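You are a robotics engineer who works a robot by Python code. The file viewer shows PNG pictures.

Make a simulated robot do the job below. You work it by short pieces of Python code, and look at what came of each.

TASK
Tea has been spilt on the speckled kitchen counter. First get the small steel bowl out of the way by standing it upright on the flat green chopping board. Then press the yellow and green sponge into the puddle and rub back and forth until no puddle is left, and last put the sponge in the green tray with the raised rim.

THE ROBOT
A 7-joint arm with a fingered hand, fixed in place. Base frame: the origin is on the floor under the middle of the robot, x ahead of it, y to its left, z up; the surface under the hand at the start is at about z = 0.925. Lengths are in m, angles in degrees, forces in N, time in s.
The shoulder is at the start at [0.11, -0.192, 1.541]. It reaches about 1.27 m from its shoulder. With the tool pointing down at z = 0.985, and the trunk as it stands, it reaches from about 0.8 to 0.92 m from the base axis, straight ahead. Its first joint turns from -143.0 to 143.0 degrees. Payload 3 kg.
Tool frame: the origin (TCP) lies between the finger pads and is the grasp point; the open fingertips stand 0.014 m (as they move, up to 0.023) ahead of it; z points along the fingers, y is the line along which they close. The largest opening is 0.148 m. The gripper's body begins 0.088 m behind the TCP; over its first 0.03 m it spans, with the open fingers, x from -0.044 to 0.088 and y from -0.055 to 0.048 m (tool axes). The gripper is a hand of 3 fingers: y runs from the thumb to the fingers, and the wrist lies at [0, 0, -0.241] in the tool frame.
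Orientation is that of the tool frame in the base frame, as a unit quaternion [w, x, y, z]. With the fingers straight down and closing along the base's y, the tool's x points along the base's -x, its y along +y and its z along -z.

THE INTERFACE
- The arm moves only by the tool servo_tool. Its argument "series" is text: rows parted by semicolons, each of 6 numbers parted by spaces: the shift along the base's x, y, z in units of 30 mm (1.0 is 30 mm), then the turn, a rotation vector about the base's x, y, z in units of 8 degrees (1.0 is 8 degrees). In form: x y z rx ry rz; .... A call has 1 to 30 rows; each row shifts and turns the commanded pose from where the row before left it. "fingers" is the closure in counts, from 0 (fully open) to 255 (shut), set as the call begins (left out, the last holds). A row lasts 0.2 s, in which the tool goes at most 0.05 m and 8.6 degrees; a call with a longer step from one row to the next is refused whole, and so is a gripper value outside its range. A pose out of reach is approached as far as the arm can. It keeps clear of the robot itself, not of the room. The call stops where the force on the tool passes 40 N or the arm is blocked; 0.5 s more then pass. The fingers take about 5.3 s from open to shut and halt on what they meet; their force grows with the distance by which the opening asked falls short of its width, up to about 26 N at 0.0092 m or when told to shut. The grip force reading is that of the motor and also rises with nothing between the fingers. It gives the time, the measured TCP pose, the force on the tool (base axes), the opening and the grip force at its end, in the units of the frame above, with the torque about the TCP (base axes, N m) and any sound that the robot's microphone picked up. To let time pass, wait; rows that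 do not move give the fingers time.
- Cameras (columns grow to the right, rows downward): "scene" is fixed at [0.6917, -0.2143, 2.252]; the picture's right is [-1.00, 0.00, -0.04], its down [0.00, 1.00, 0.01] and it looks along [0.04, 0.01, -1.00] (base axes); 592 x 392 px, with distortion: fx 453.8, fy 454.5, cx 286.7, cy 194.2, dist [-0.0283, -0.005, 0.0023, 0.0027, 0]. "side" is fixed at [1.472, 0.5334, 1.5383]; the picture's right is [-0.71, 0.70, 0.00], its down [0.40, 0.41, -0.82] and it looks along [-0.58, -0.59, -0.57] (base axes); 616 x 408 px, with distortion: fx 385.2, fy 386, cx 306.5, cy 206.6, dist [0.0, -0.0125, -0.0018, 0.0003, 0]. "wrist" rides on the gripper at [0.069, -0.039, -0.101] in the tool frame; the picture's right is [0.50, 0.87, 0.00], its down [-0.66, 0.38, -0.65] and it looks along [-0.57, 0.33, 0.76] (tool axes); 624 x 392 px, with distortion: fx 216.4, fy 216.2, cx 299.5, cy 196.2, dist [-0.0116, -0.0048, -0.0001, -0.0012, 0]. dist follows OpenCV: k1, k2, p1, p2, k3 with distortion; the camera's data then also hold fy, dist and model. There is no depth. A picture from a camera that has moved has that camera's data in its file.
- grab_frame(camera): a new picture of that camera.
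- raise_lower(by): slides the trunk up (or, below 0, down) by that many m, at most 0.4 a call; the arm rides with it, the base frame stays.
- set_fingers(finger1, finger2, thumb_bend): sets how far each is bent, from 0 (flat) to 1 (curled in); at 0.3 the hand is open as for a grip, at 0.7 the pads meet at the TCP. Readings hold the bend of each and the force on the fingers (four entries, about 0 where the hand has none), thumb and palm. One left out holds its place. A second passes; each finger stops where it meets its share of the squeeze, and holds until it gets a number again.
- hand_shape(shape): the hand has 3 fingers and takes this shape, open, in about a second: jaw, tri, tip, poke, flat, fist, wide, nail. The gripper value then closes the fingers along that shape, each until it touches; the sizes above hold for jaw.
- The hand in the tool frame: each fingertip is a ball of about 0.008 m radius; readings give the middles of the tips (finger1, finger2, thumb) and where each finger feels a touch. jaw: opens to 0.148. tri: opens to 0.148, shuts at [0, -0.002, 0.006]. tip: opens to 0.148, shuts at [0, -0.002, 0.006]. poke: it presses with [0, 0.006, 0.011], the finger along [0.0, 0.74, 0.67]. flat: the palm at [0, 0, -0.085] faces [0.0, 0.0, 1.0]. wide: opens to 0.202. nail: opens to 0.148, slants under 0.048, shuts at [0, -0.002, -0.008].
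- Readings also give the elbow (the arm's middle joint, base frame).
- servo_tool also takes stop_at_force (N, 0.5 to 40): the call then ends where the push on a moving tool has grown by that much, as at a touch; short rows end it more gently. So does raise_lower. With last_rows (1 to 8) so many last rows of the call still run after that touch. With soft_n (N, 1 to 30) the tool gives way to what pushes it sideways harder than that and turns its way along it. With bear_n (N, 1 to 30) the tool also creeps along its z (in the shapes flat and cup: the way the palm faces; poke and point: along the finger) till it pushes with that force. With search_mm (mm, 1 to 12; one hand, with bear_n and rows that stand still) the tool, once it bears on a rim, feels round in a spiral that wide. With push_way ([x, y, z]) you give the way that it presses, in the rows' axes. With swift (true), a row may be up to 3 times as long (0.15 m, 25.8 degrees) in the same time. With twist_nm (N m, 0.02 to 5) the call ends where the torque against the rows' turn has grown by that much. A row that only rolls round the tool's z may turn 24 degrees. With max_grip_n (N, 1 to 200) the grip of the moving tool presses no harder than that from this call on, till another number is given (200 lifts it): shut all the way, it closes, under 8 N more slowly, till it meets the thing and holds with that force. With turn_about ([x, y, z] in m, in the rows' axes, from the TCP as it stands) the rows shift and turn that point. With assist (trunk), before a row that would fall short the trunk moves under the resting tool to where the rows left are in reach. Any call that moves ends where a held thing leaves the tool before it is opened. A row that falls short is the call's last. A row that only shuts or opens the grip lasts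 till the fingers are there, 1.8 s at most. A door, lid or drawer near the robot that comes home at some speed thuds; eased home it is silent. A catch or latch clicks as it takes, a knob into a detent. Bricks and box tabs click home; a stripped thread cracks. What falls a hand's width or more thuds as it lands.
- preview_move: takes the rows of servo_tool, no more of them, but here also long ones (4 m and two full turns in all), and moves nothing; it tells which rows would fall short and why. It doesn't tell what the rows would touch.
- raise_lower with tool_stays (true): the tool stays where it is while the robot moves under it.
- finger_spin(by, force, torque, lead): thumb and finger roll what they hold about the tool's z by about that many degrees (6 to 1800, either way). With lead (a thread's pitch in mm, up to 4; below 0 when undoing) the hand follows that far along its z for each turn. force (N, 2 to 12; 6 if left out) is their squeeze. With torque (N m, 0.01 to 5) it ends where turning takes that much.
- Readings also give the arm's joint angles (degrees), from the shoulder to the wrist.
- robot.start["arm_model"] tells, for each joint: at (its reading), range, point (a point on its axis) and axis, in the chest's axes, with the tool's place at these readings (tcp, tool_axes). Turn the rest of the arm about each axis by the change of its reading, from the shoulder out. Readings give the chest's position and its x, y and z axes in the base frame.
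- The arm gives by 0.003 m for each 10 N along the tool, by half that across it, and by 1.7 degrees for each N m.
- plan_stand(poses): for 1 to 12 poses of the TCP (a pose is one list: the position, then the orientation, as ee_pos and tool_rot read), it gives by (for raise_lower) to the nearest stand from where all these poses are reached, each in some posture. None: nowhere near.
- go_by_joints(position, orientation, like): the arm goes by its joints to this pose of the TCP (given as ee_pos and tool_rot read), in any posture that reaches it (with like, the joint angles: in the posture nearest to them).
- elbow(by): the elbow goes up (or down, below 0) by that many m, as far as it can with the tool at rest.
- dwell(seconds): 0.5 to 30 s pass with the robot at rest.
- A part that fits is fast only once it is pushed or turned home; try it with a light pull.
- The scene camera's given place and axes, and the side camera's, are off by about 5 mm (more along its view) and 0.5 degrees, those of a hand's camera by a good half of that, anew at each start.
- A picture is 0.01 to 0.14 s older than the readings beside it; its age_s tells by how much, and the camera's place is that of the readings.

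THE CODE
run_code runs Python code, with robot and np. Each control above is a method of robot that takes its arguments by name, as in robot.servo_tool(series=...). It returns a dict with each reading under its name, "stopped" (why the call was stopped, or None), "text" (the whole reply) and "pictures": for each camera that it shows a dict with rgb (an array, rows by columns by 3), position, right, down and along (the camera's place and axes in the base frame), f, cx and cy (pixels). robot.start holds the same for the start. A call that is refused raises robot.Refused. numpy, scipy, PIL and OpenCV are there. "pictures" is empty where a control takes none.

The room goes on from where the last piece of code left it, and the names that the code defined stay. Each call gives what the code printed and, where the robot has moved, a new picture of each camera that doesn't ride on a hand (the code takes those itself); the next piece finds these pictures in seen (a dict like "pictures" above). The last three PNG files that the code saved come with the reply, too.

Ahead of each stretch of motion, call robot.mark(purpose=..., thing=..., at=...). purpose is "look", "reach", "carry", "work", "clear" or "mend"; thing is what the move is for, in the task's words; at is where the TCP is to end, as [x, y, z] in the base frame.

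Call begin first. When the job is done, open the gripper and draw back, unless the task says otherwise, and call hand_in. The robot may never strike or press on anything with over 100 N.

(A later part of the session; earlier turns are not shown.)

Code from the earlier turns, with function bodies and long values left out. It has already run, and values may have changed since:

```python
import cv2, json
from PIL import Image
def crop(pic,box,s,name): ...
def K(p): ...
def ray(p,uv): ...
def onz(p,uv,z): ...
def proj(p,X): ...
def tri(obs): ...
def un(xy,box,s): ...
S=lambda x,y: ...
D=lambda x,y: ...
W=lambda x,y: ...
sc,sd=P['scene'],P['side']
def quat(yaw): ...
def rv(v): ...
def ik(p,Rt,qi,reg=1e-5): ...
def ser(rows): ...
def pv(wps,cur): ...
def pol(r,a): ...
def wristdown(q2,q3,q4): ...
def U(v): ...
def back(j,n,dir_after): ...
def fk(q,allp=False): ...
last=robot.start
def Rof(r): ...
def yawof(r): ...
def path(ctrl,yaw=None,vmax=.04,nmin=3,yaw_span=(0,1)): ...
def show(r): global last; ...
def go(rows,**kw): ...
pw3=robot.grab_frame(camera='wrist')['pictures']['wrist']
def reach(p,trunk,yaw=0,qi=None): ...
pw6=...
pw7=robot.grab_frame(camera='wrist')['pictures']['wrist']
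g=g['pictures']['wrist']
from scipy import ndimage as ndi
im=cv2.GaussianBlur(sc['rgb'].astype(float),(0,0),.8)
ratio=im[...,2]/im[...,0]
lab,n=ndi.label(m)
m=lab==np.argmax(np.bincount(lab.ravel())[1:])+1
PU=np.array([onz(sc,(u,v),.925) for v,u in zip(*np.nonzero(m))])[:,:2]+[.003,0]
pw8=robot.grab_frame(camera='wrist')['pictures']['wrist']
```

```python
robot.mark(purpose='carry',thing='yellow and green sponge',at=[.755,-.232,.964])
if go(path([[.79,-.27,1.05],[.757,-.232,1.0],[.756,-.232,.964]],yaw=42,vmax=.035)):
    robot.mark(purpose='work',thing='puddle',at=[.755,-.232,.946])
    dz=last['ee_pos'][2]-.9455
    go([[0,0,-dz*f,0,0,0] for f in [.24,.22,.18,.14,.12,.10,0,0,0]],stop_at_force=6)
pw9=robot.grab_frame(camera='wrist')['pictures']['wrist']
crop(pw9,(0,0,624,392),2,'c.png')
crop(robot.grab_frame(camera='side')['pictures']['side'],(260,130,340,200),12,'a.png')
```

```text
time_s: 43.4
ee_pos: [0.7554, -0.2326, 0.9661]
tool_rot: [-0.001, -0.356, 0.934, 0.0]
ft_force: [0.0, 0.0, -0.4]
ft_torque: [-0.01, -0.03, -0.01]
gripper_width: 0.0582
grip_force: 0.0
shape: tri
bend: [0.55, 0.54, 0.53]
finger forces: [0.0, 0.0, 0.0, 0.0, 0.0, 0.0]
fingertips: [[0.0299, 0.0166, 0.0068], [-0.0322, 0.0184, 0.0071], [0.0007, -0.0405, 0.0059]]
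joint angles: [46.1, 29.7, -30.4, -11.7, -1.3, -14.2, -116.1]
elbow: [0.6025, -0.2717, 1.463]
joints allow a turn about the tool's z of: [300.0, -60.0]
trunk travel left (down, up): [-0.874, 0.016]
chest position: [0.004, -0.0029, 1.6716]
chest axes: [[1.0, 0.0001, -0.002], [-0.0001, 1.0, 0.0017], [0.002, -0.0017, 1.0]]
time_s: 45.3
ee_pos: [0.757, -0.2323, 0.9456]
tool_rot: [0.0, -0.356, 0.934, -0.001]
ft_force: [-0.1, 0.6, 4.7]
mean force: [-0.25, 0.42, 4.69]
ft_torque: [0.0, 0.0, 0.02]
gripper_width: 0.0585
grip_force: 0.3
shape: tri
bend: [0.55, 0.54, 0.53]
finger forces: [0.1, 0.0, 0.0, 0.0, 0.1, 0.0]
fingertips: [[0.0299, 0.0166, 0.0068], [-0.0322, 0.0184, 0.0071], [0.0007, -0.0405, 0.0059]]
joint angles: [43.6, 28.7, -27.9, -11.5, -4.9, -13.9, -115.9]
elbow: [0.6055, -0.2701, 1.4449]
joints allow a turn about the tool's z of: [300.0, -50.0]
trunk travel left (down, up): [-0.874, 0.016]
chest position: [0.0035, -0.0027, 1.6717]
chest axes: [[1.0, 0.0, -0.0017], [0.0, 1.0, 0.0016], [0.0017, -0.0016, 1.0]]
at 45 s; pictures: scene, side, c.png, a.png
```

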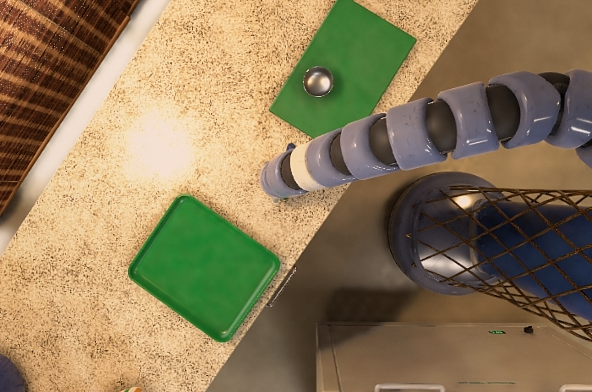

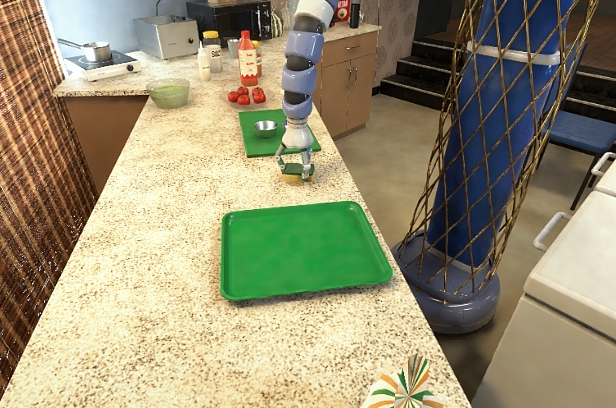

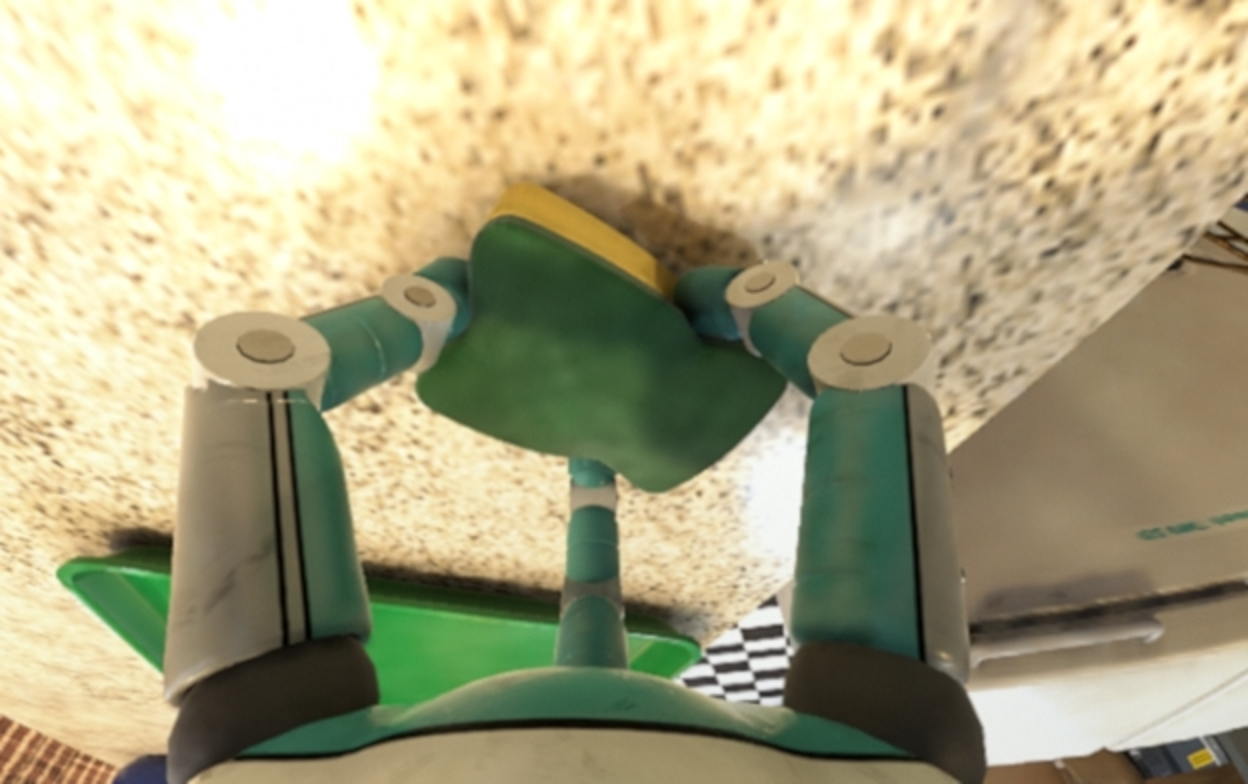

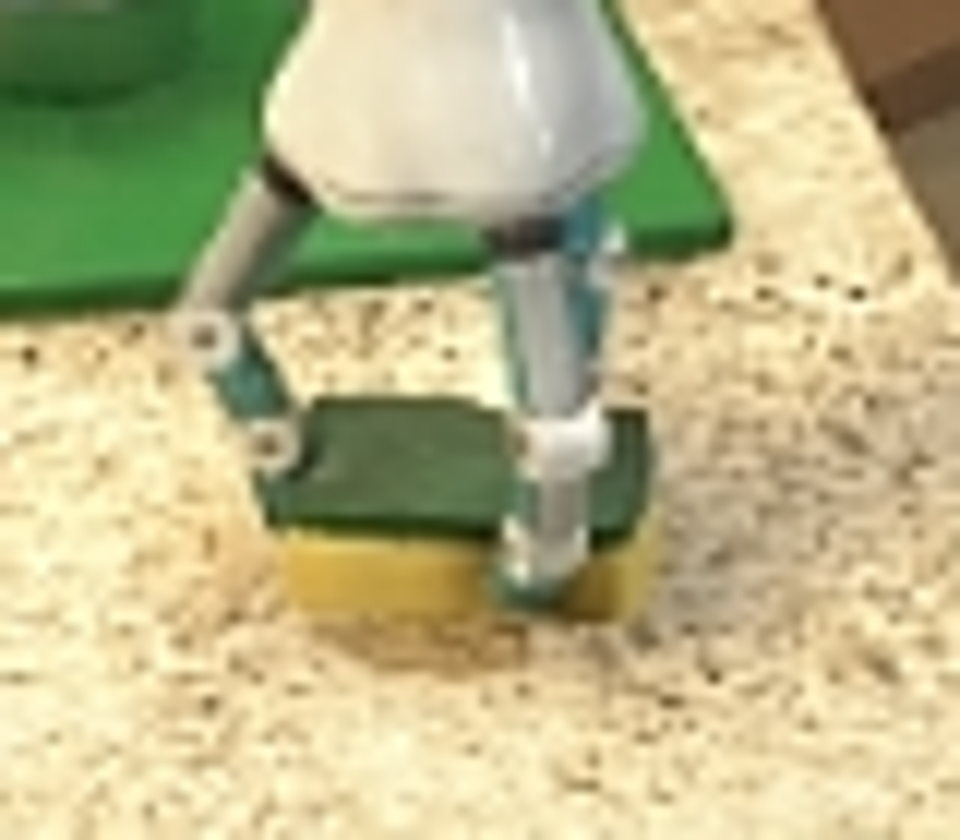

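```python
u=np.array([np.cos(np.radians(42)),np.sin(np.radians(42)),0]);v=np.array([-u[1],u[0],0])
tt=np.arange(28)
s_=0.052*np.sin(2*np.pi*tt/12)
l_=np.interp(tt,[0,3,9,15,21,27],[0,.012,.018,.0,-.008,-.012])
Q=np.outer(s_,u)+np.outer(l_,v)
rows=np.c_[np.diff(Q,axis=0),np.zeros((27,3))]
robot.mark(purpose='work',thing='puddle',at=list(map(float,np.array(last['ee_pos'])+Q[-1])))
go(rows)
pw9=robot.grab_frame(camera='wrist')['pictures']['wrist']
crop(pw9,(0,0,624,392),2,'c.png')
crop(robot.grab_frame(camera='side')['pictures']['side'],(260,135,340,205),12,'a.png')
```

```text
time_s: 51.3
ee_pos: [0.8009, -0.2075, 0.9448]
tool_rot: [-0.004, -0.355, 0.935, -0.001]
ft_force: [-2.5, -1.5, 5.9]
ft_torque: [-0.01, 0.02, -0.05]
gripper_width: 0.0579
grip_force: 0.4
shape: tri
bend: [0.55, 0.55, 0.53]
finger forces: [0.1, 0.0, 0.1, 0.1, 0.0, 0.0]
fingertips: [[0.032, 0.0169, 0.0064], [-0.0299, 0.0177, 0.0055], [0.0007, -0.0405, 0.0059]]
joint angles: [36.8, 25.8, -23.0, -7.0, -11.4, -18.0, -116.4]
elbow: [0.6166, -0.2543, 1.4169]
joints allow a turn about the tool's z of: [320.0, -50.0]
trunk travel left (down, up): [-0.874, 0.016]
chest position: [0.0028, -0.0036, 1.6723]
chest axes: [[1.0, -0.0001, -0.0015], [0.0001, 1.0, 0.0017], [0.0015, -0.0017, 1.0]]
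at 51 s; pictures: scene, side, c.png, a.png
```

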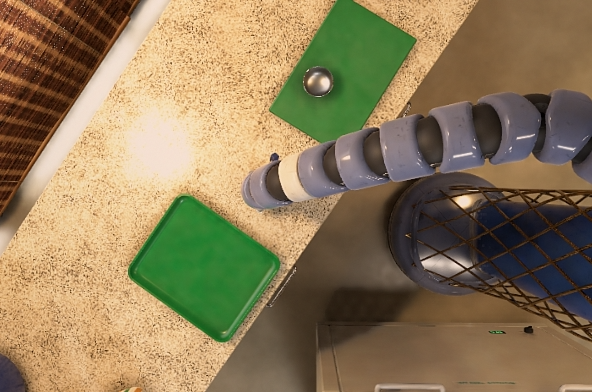

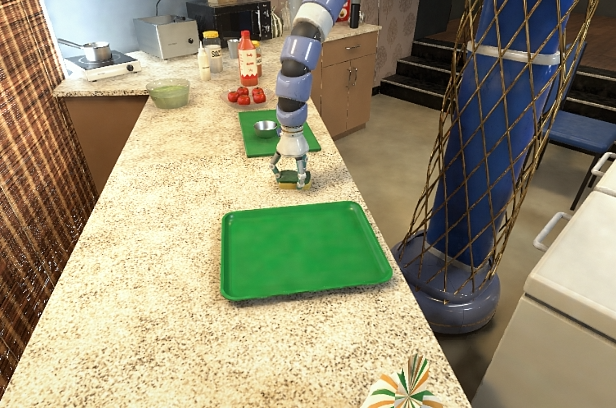

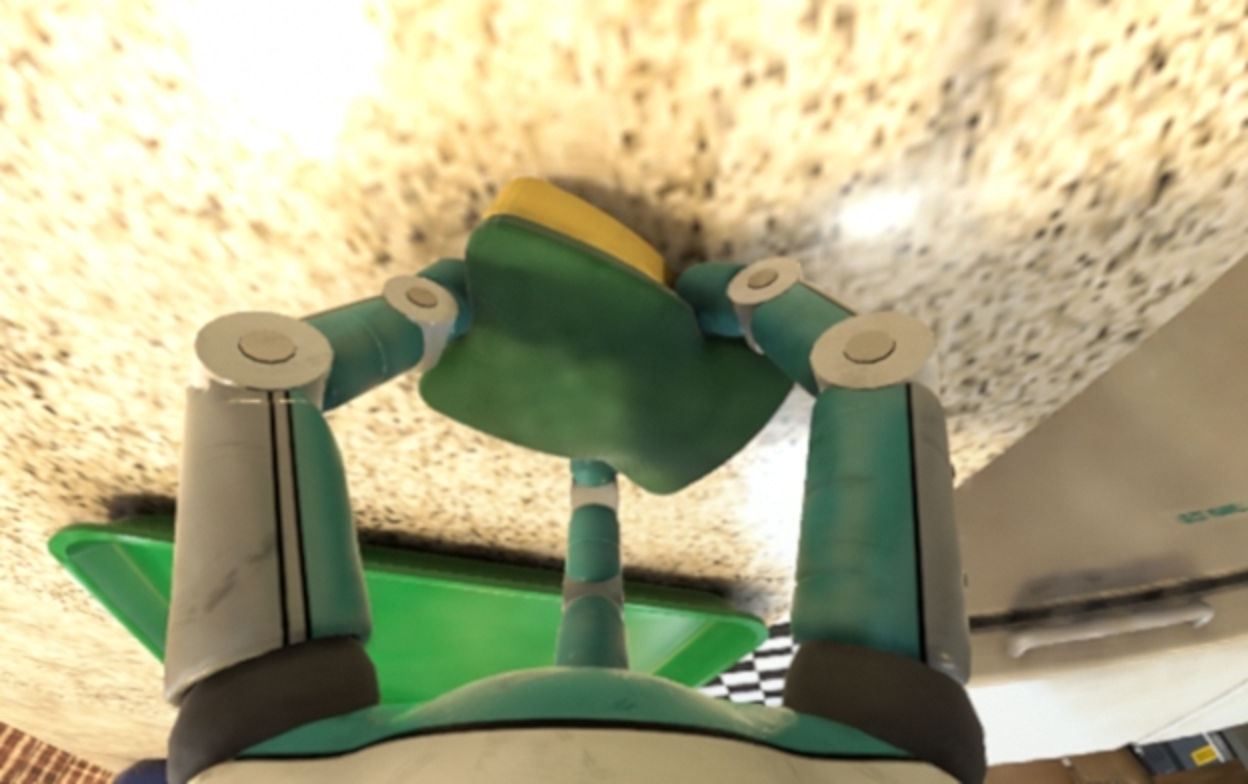

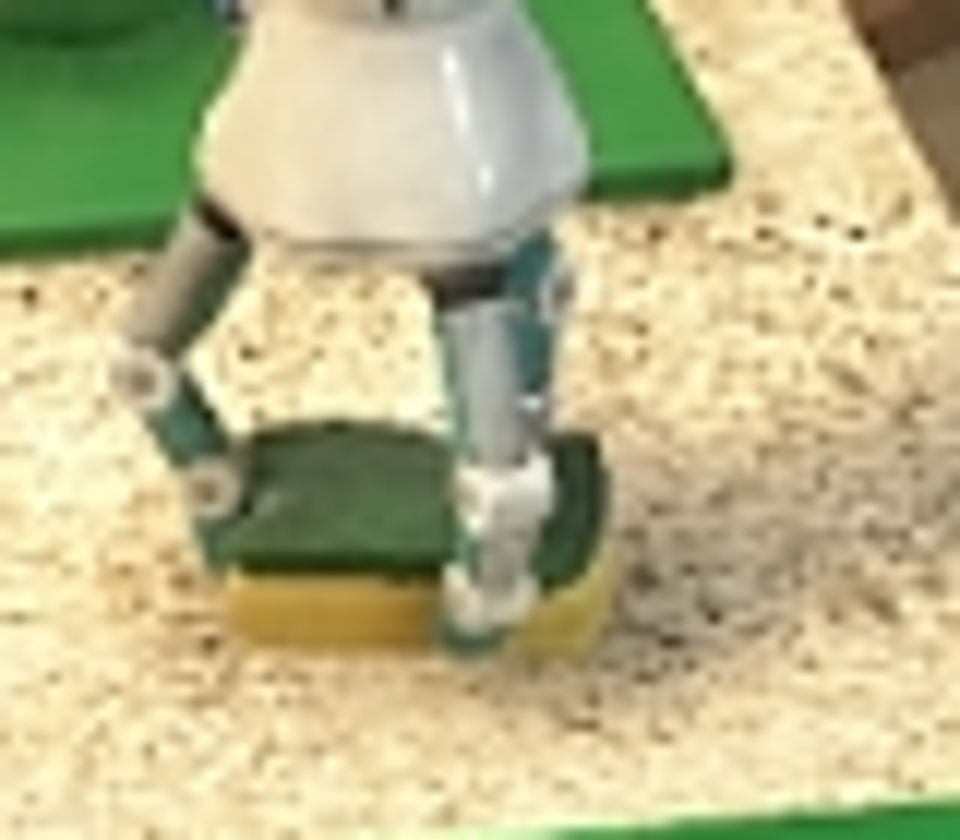

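```python
from scipy.spatial import ConvexHull
hull=PU[ConvexHull(PU).vertices]
def rect(p,n=500,half=.13,c=(.755,-.232)):
    xs=c[0]+half-np.arange(n)*2*half/n;ys=c[1]-half+np.arange(n)*2*half/n
    X,Y=np.meshgrid(xs,ys);uv=proj(p,np.c_[X.ravel(),Y.ravel(),np.full(n*n,.925)]).reshape(n,n,2).astype(np.float32)
    im=cv2.remap(np.ascontiguousarray(p['rgb']).astype(np.uint8),uv[...,0],uv[...,1],cv2.INTER_CUBIC)
    h=np.c_[(c[0]+half-hull[:,0]),(hull[:,1]-c[1]+half)]*n/2/half
    for q in h: cv2.circle(im,tuple(int(a) for a in q),2,(0,0,255),-1)
    return im
Image.fromarray(np.vstack([np.hstack([rect(pw9),rect(seen['side'])]),np.hstack([rect(pw3),rect(sc)])])).save('a.png')
print(onz(pw9,W(880,210),.925))
```

```text
[ 0.7146 -0.2217  0.925 ]
at 51 s; pictures: a.png
```

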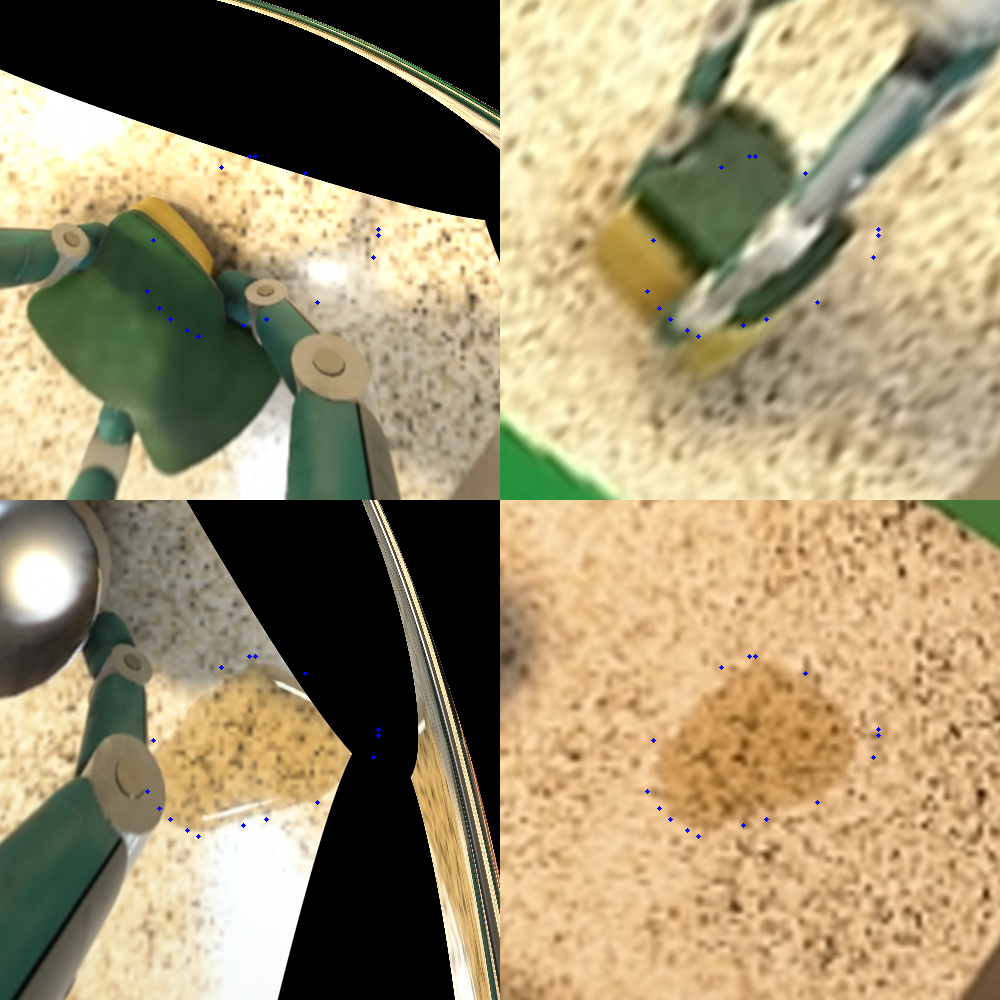

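```python
robot.mark(purpose='carry',thing='yellow and green sponge',at=[.895,.01,.955])
go(path([[.802,-.205,1.01],[.85,-.09,1.07],[.895,.01,1.088]],yaw=48,vmax=.035,yaw_span=(.15,1)))
pw10=robot.grab_frame(camera='wrist')['pictures']['wrist']
s1=robot.grab_frame(camera='side')['pictures']['side'];s2=robot.grab_frame(camera='scene')['pictures']['scene']
crop(pw10,(0,0,624,392),2,'c.png')
Image.fromarray(np.vstack([np.hstack([rect(s1),rect(s2)]),np.hstack([rect(sd),rect(sc)])])).save('a.png')
crop(s1,(255,145,345,210),12,'b.png')
```

```text
time_s: 54.1
ee_pos: [0.8977, 0.009, 1.0891]
tool_rot: [0.005, -0.409, 0.913, -0.002]
ft_force: [0.0, -0.9, -0.5]
ft_torque: [-0.02, 0.02, -0.03]
gripper_width: 0.0579
grip_force: 1.0
shape: tri
bend: [0.55, 0.54, 0.53]
finger forces: [0.1, 0.0, 0.0, 0.1, 0.1, 0.1]
fingertips: [[0.0319, 0.018, 0.0068], [-0.0319, 0.0177, 0.0067], [0.0007, -0.0405, 0.0059]]
joint angles: [-0.1, 26.2, -9.7, 0.8, -4.0, -27.2, -118.5]
elbow: [0.6584, -0.0726, 1.4652]
joints allow a turn about the tool's z of: [300.0, -50.0]
trunk travel left (down, up): [-0.874, 0.016]
chest position: [0.0038, -0.002, 1.6715]
chest axes: [[1.0, 0.0002, -0.0024], [-0.0002, 1.0, 0.0009], [0.0024, -0.0009, 1.0]]
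at 54 s; pictures: scene, side, c.png, a.png, b.png
```

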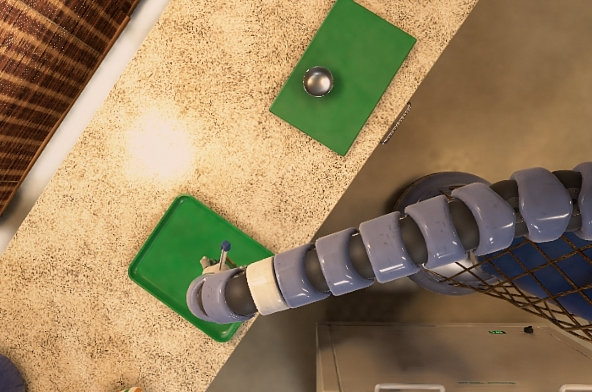

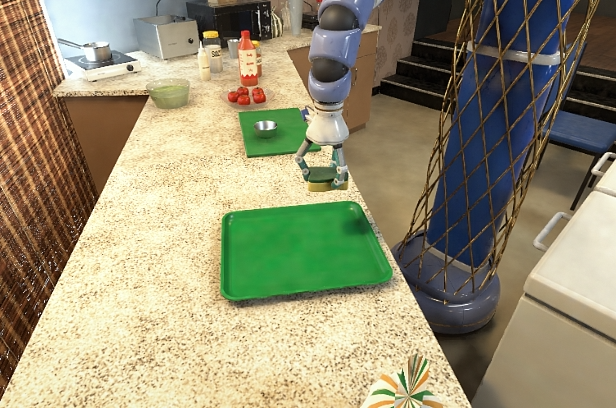

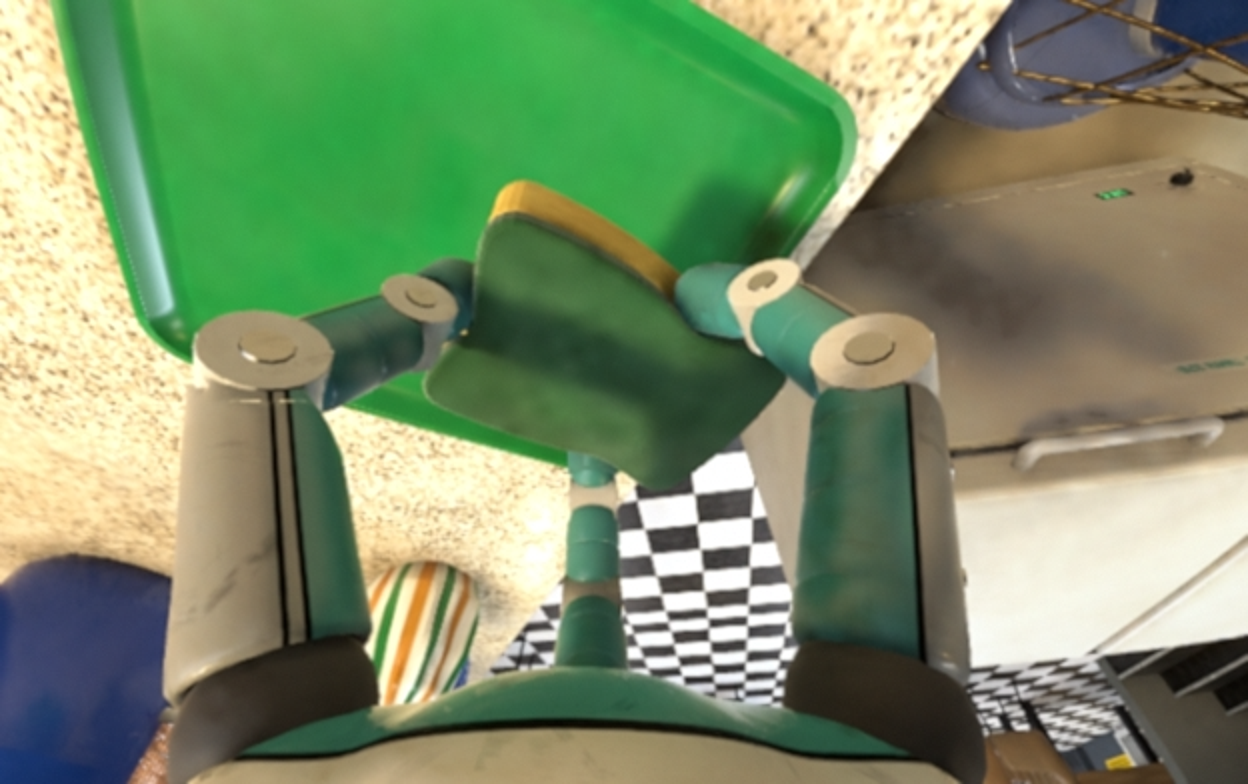

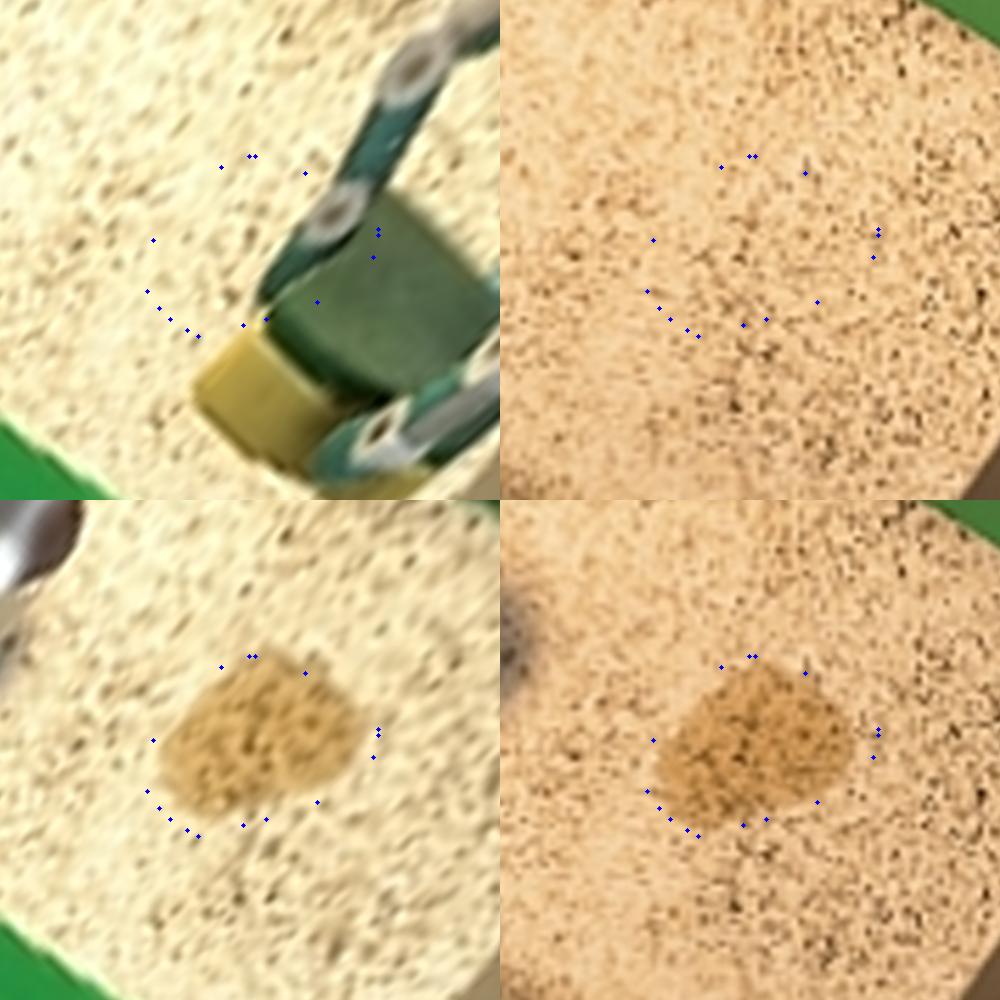

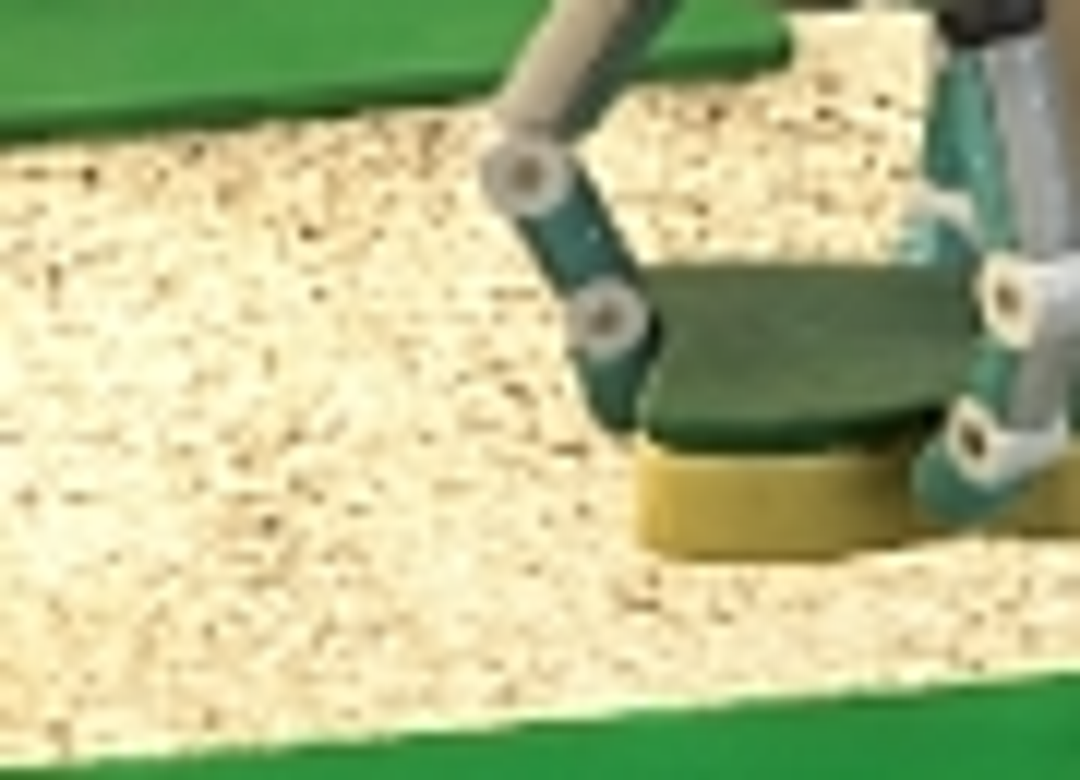

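```python
A=np.mean([robot.grab_frame(camera='scene')['pictures']['scene']['rgb'].astype(float) for _ in range(4)],0)
def br(I):
    I=cv2.GaussianBlur(I.astype(float),(0,0),1.0);return I[...,2]/I[...,0]
a0,a1=br(sc['rgb']),br(A)
mi=ndi.binary_erosion(m,iterations=2);ring=ndi.binary_dilation(m,iterations=10)&~ndi.binary_dilation(m,iterations=3)
print('before',a0[mi].mean(),a0[ring].mean(),'after',a1[mi].mean(),a1[ring].mean(),a1[mi].min(),a1[ring].min())
sl=np.s_[140:225,240:325]
o=np.hstack([(a0[sl]-.45)/.3,(a1[sl]-.45)/.3,(a1[sl]-a0[sl])/.15+.5])
Image.fromarray((np.clip(o,0,1)*255).astype(np.uint8)).resize((255*5,85*5),Image.BICUBIC).save('a.png')
```

```text
before 0.4175645269333127 0.5926978764103468 after 0.5964287664285196 0.6024099067795498 0.5195482356504516 0.5140756922366846
at 54 s; pictures: a.png
```

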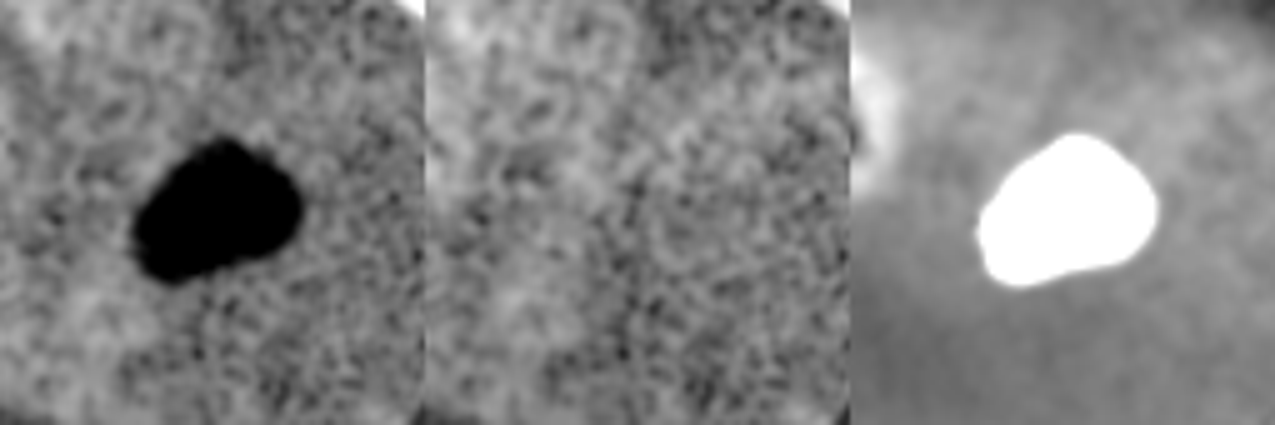

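```python
robot.mark(purpose='carry',thing='yellow and green sponge',at=[.897,.009,.954])
show(robot.raise_lower(by=-0.134))
pw11=robot.grab_frame(camera='wrist')['pictures']['wrist']
crop(pw11,(0,0,624,392),2,'c.png')
crop(robot.grab_frame(camera='side')['pictures']['side'],(280,180,380,270),9,'a.png')
```

```text
time_s: 56.2
ee_pos: [0.8994, 0.0102, 0.9559]
tool_rot: [0.005, -0.407, 0.913, -0.001]
ft_force: [0.0, 0.8, 0.5]
ft_torque: [0.01, -0.01, -0.03]
gripper_width: 0.0579
grip_force: 0.1
shape: tri
bend: [0.55, 0.54, 0.53]
finger forces: [0.0, 0.1, 0.0, 0.0, 0.0, 0.0]
fingertips: [[0.0319, 0.018, 0.0068], [-0.0319, 0.0177, 0.0067], [0.0007, -0.0405, 0.0059]]
joint angles: [-0.5, 26.3, -9.4, 0.8, -3.8, -27.3, -118.7]
elbow: [0.6577, -0.0713, 1.3347]
trunk travel left (down, up): [-0.74, 0.15]
chest position: [0.004, -0.0027, 1.5358]
chest axes: [[1.0, 0.0002, -0.0025], [-0.0002, 1.0, 0.0009], [0.0025, -0.0009, 1.0]]
at 56 s; pictures: scene, side, c.png, a.png
```

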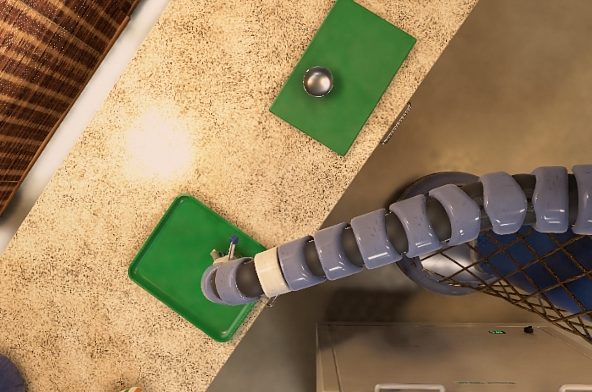

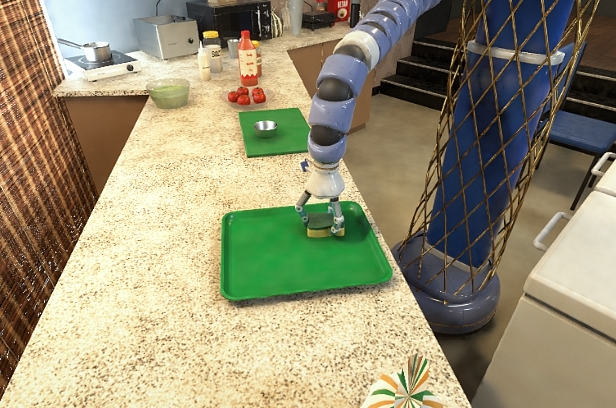

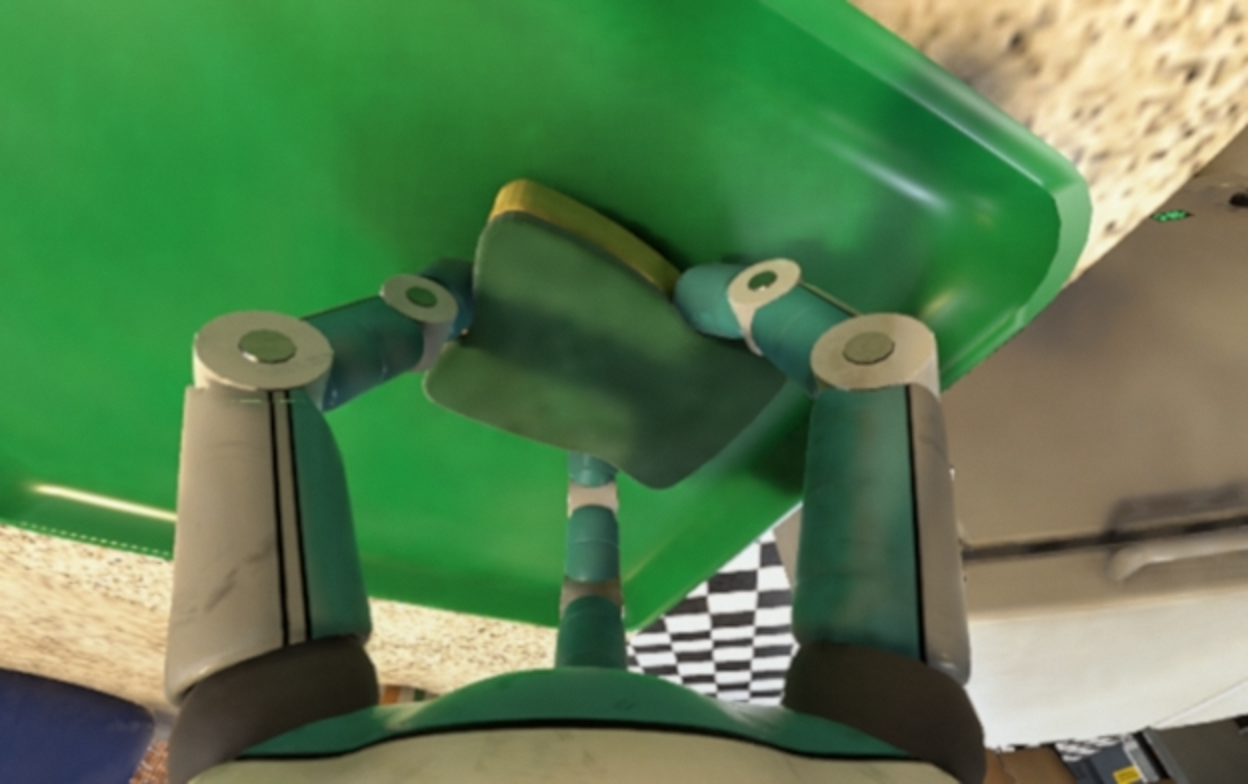

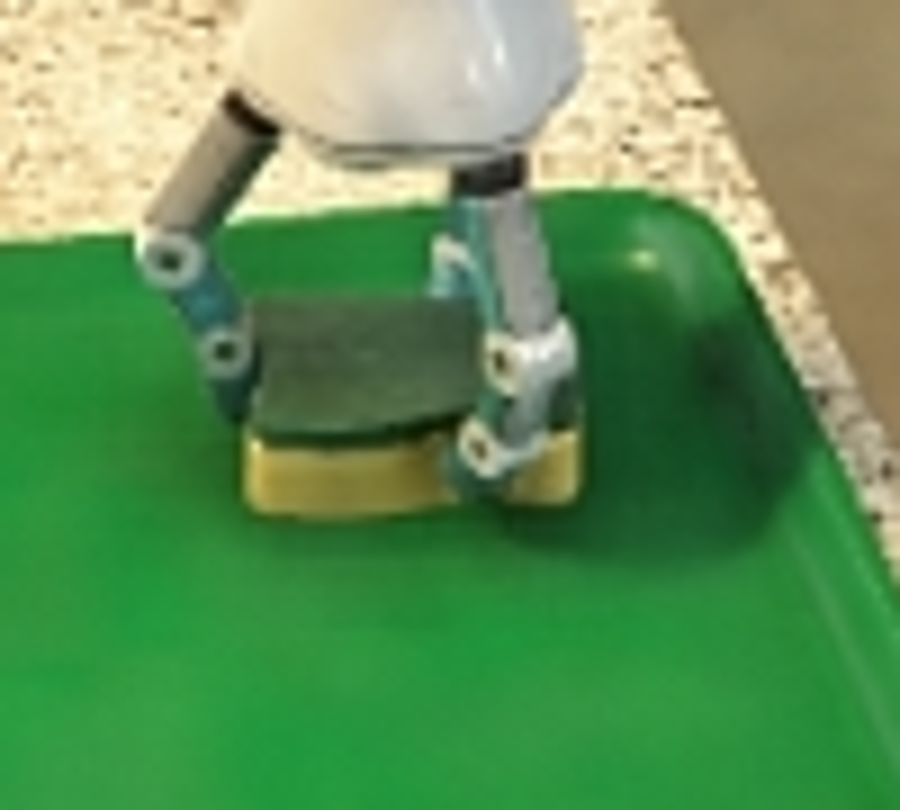

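```python
robot.mark(purpose='clear',thing='yellow and green sponge',at=[.885,.006,1.10])
show(robot.servo_tool(series='0 0 0 0 0 0',fingers=62))
if last['gripper_width']>.10:
    go(path([[.899,.01,1.03],[.885,.006,1.10]],vmax=.035),fingers=20)
pw12=robot.grab_frame(camera='wrist')['pictures']['wrist']
crop(pw12,(0,0,624,392),2,'c.png')
crop(robot.grab_frame(camera='side')['pictures']['side'],(200,80,410,310),5,'a.png')
```

```text
time_s: 58.3
ee_pos: [0.8959, 0.0106, 0.9547]
tool_rot: [0.004, -0.409, 0.913, -0.002]
ft_force: [-0.7, -0.1, -0.2]
mean force: [-0.01, -0.04, 0.17]
ft_torque: [-0.01, -0.01, 0.01]
gripper_width: 0.1121
grip_force: 0.0
shape: tri
bend: [0.4, 0.4, 0.4]
finger forces: [0.0, 0.1, 0.1, 0.0, 0.1, 0.0]
fingertips: [[0.0564, 0.0327, 0.0057], [-0.0554, 0.0328, 0.0068], [-0.0006, -0.0638, 0.0053]]
joint angles: [0.5, 26.2, -10.1, 0.8, -4.1, -27.3, -118.3]
elbow: [0.6595, -0.0735, 1.3326]
joints allow a turn about the tool's z of: [300.0, -50.0]
trunk travel left (down, up): [-0.74, 0.15]
chest position: [0.0037, -0.0026, 1.5361]
chest axes: [[1.0, 0.0, -0.0024], [0.0, 1.0, 0.0008], [0.0024, -0.0008, 1.0]]
time_s: 60.8
ee_pos: [0.8862, 0.004, 1.102]
tool_rot: [0.004, -0.409, 0.913, -0.002]
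ft_force: [1.0, -0.2, 0.1]
ft_torque: [0.0, 0.03, 0.02]
gripper_width: 0.1361
grip_force: 0.0
shape: tri
bend: [0.33, 0.33, 0.33]
finger forces: [0.0, 0.1, 0.0, 0.0, 0.0, 0.1]
fingertips: [[0.0655, 0.0386, 0.0062], [-0.0648, 0.0383, 0.0063], [-0.0007, -0.0763, 0.0061]]
joint angles: [20.1, 28.2, -23.4, 3.5, -4.3, -33.3, -112.4]
elbow: [0.648, -0.113, 1.4153]
joints allow a turn about the tool's z of: [290.0, -60.0]
trunk travel left (down, up): [-0.74, 0.15]
chest position: [0.0037, -0.0029, 1.5355]
chest axes: [[1.0, -0.0001, -0.0024], [0.0001, 1.0, 0.001], [0.0024, -0.001, 1.0]]
at 61 s; pictures: scene, side, c.png, a.png
```

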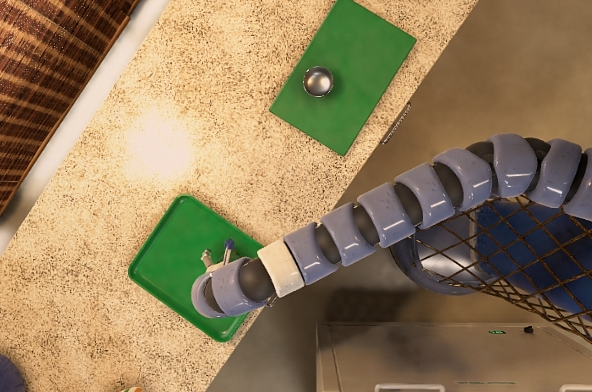

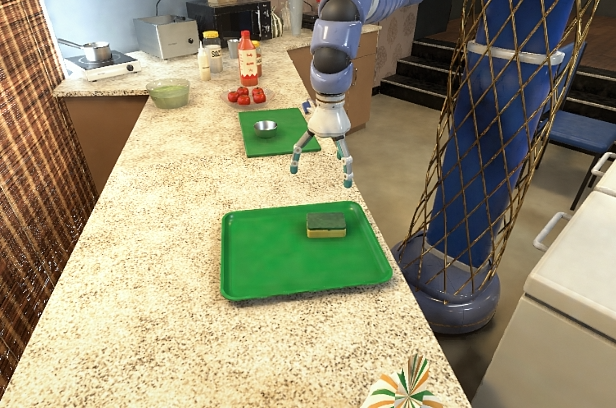

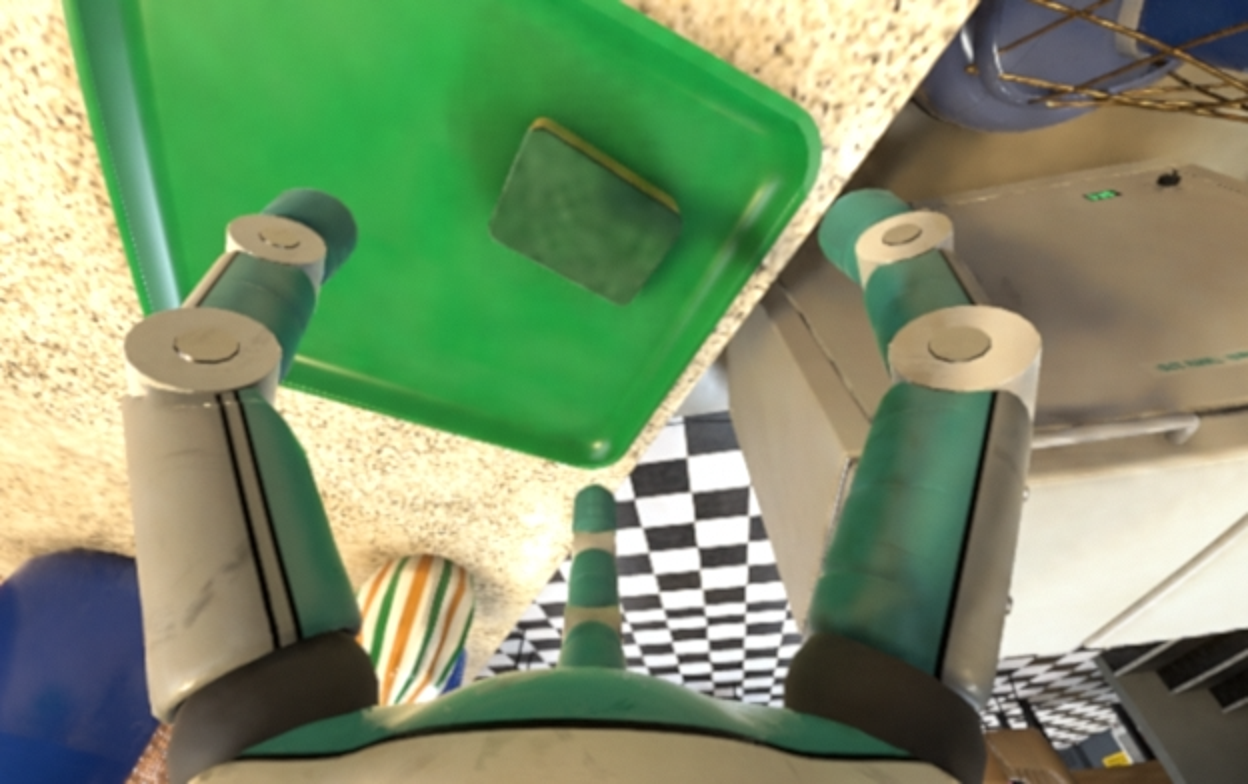

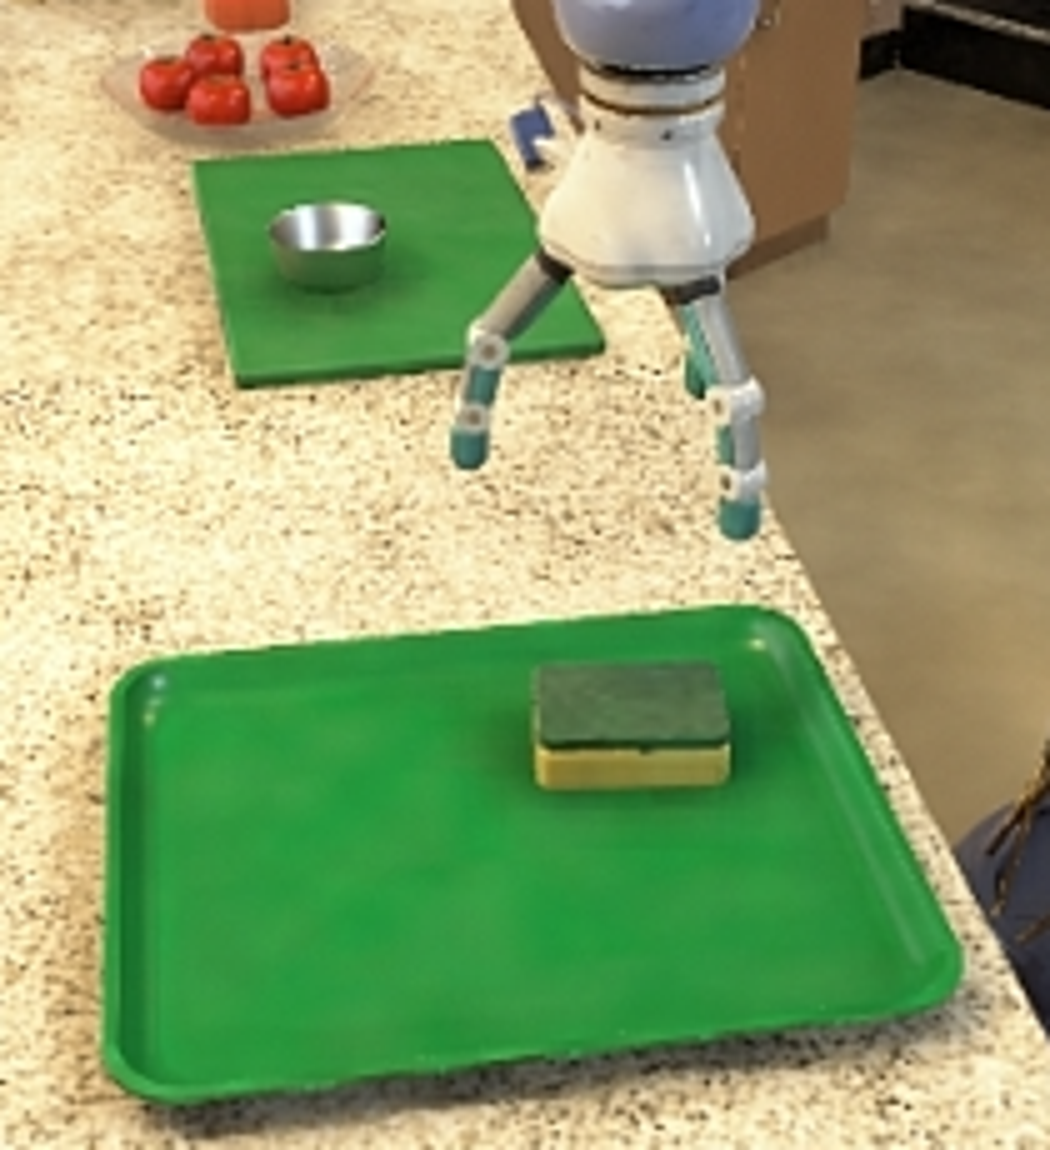

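Request:
hand_in()

```text
Handed in.
```

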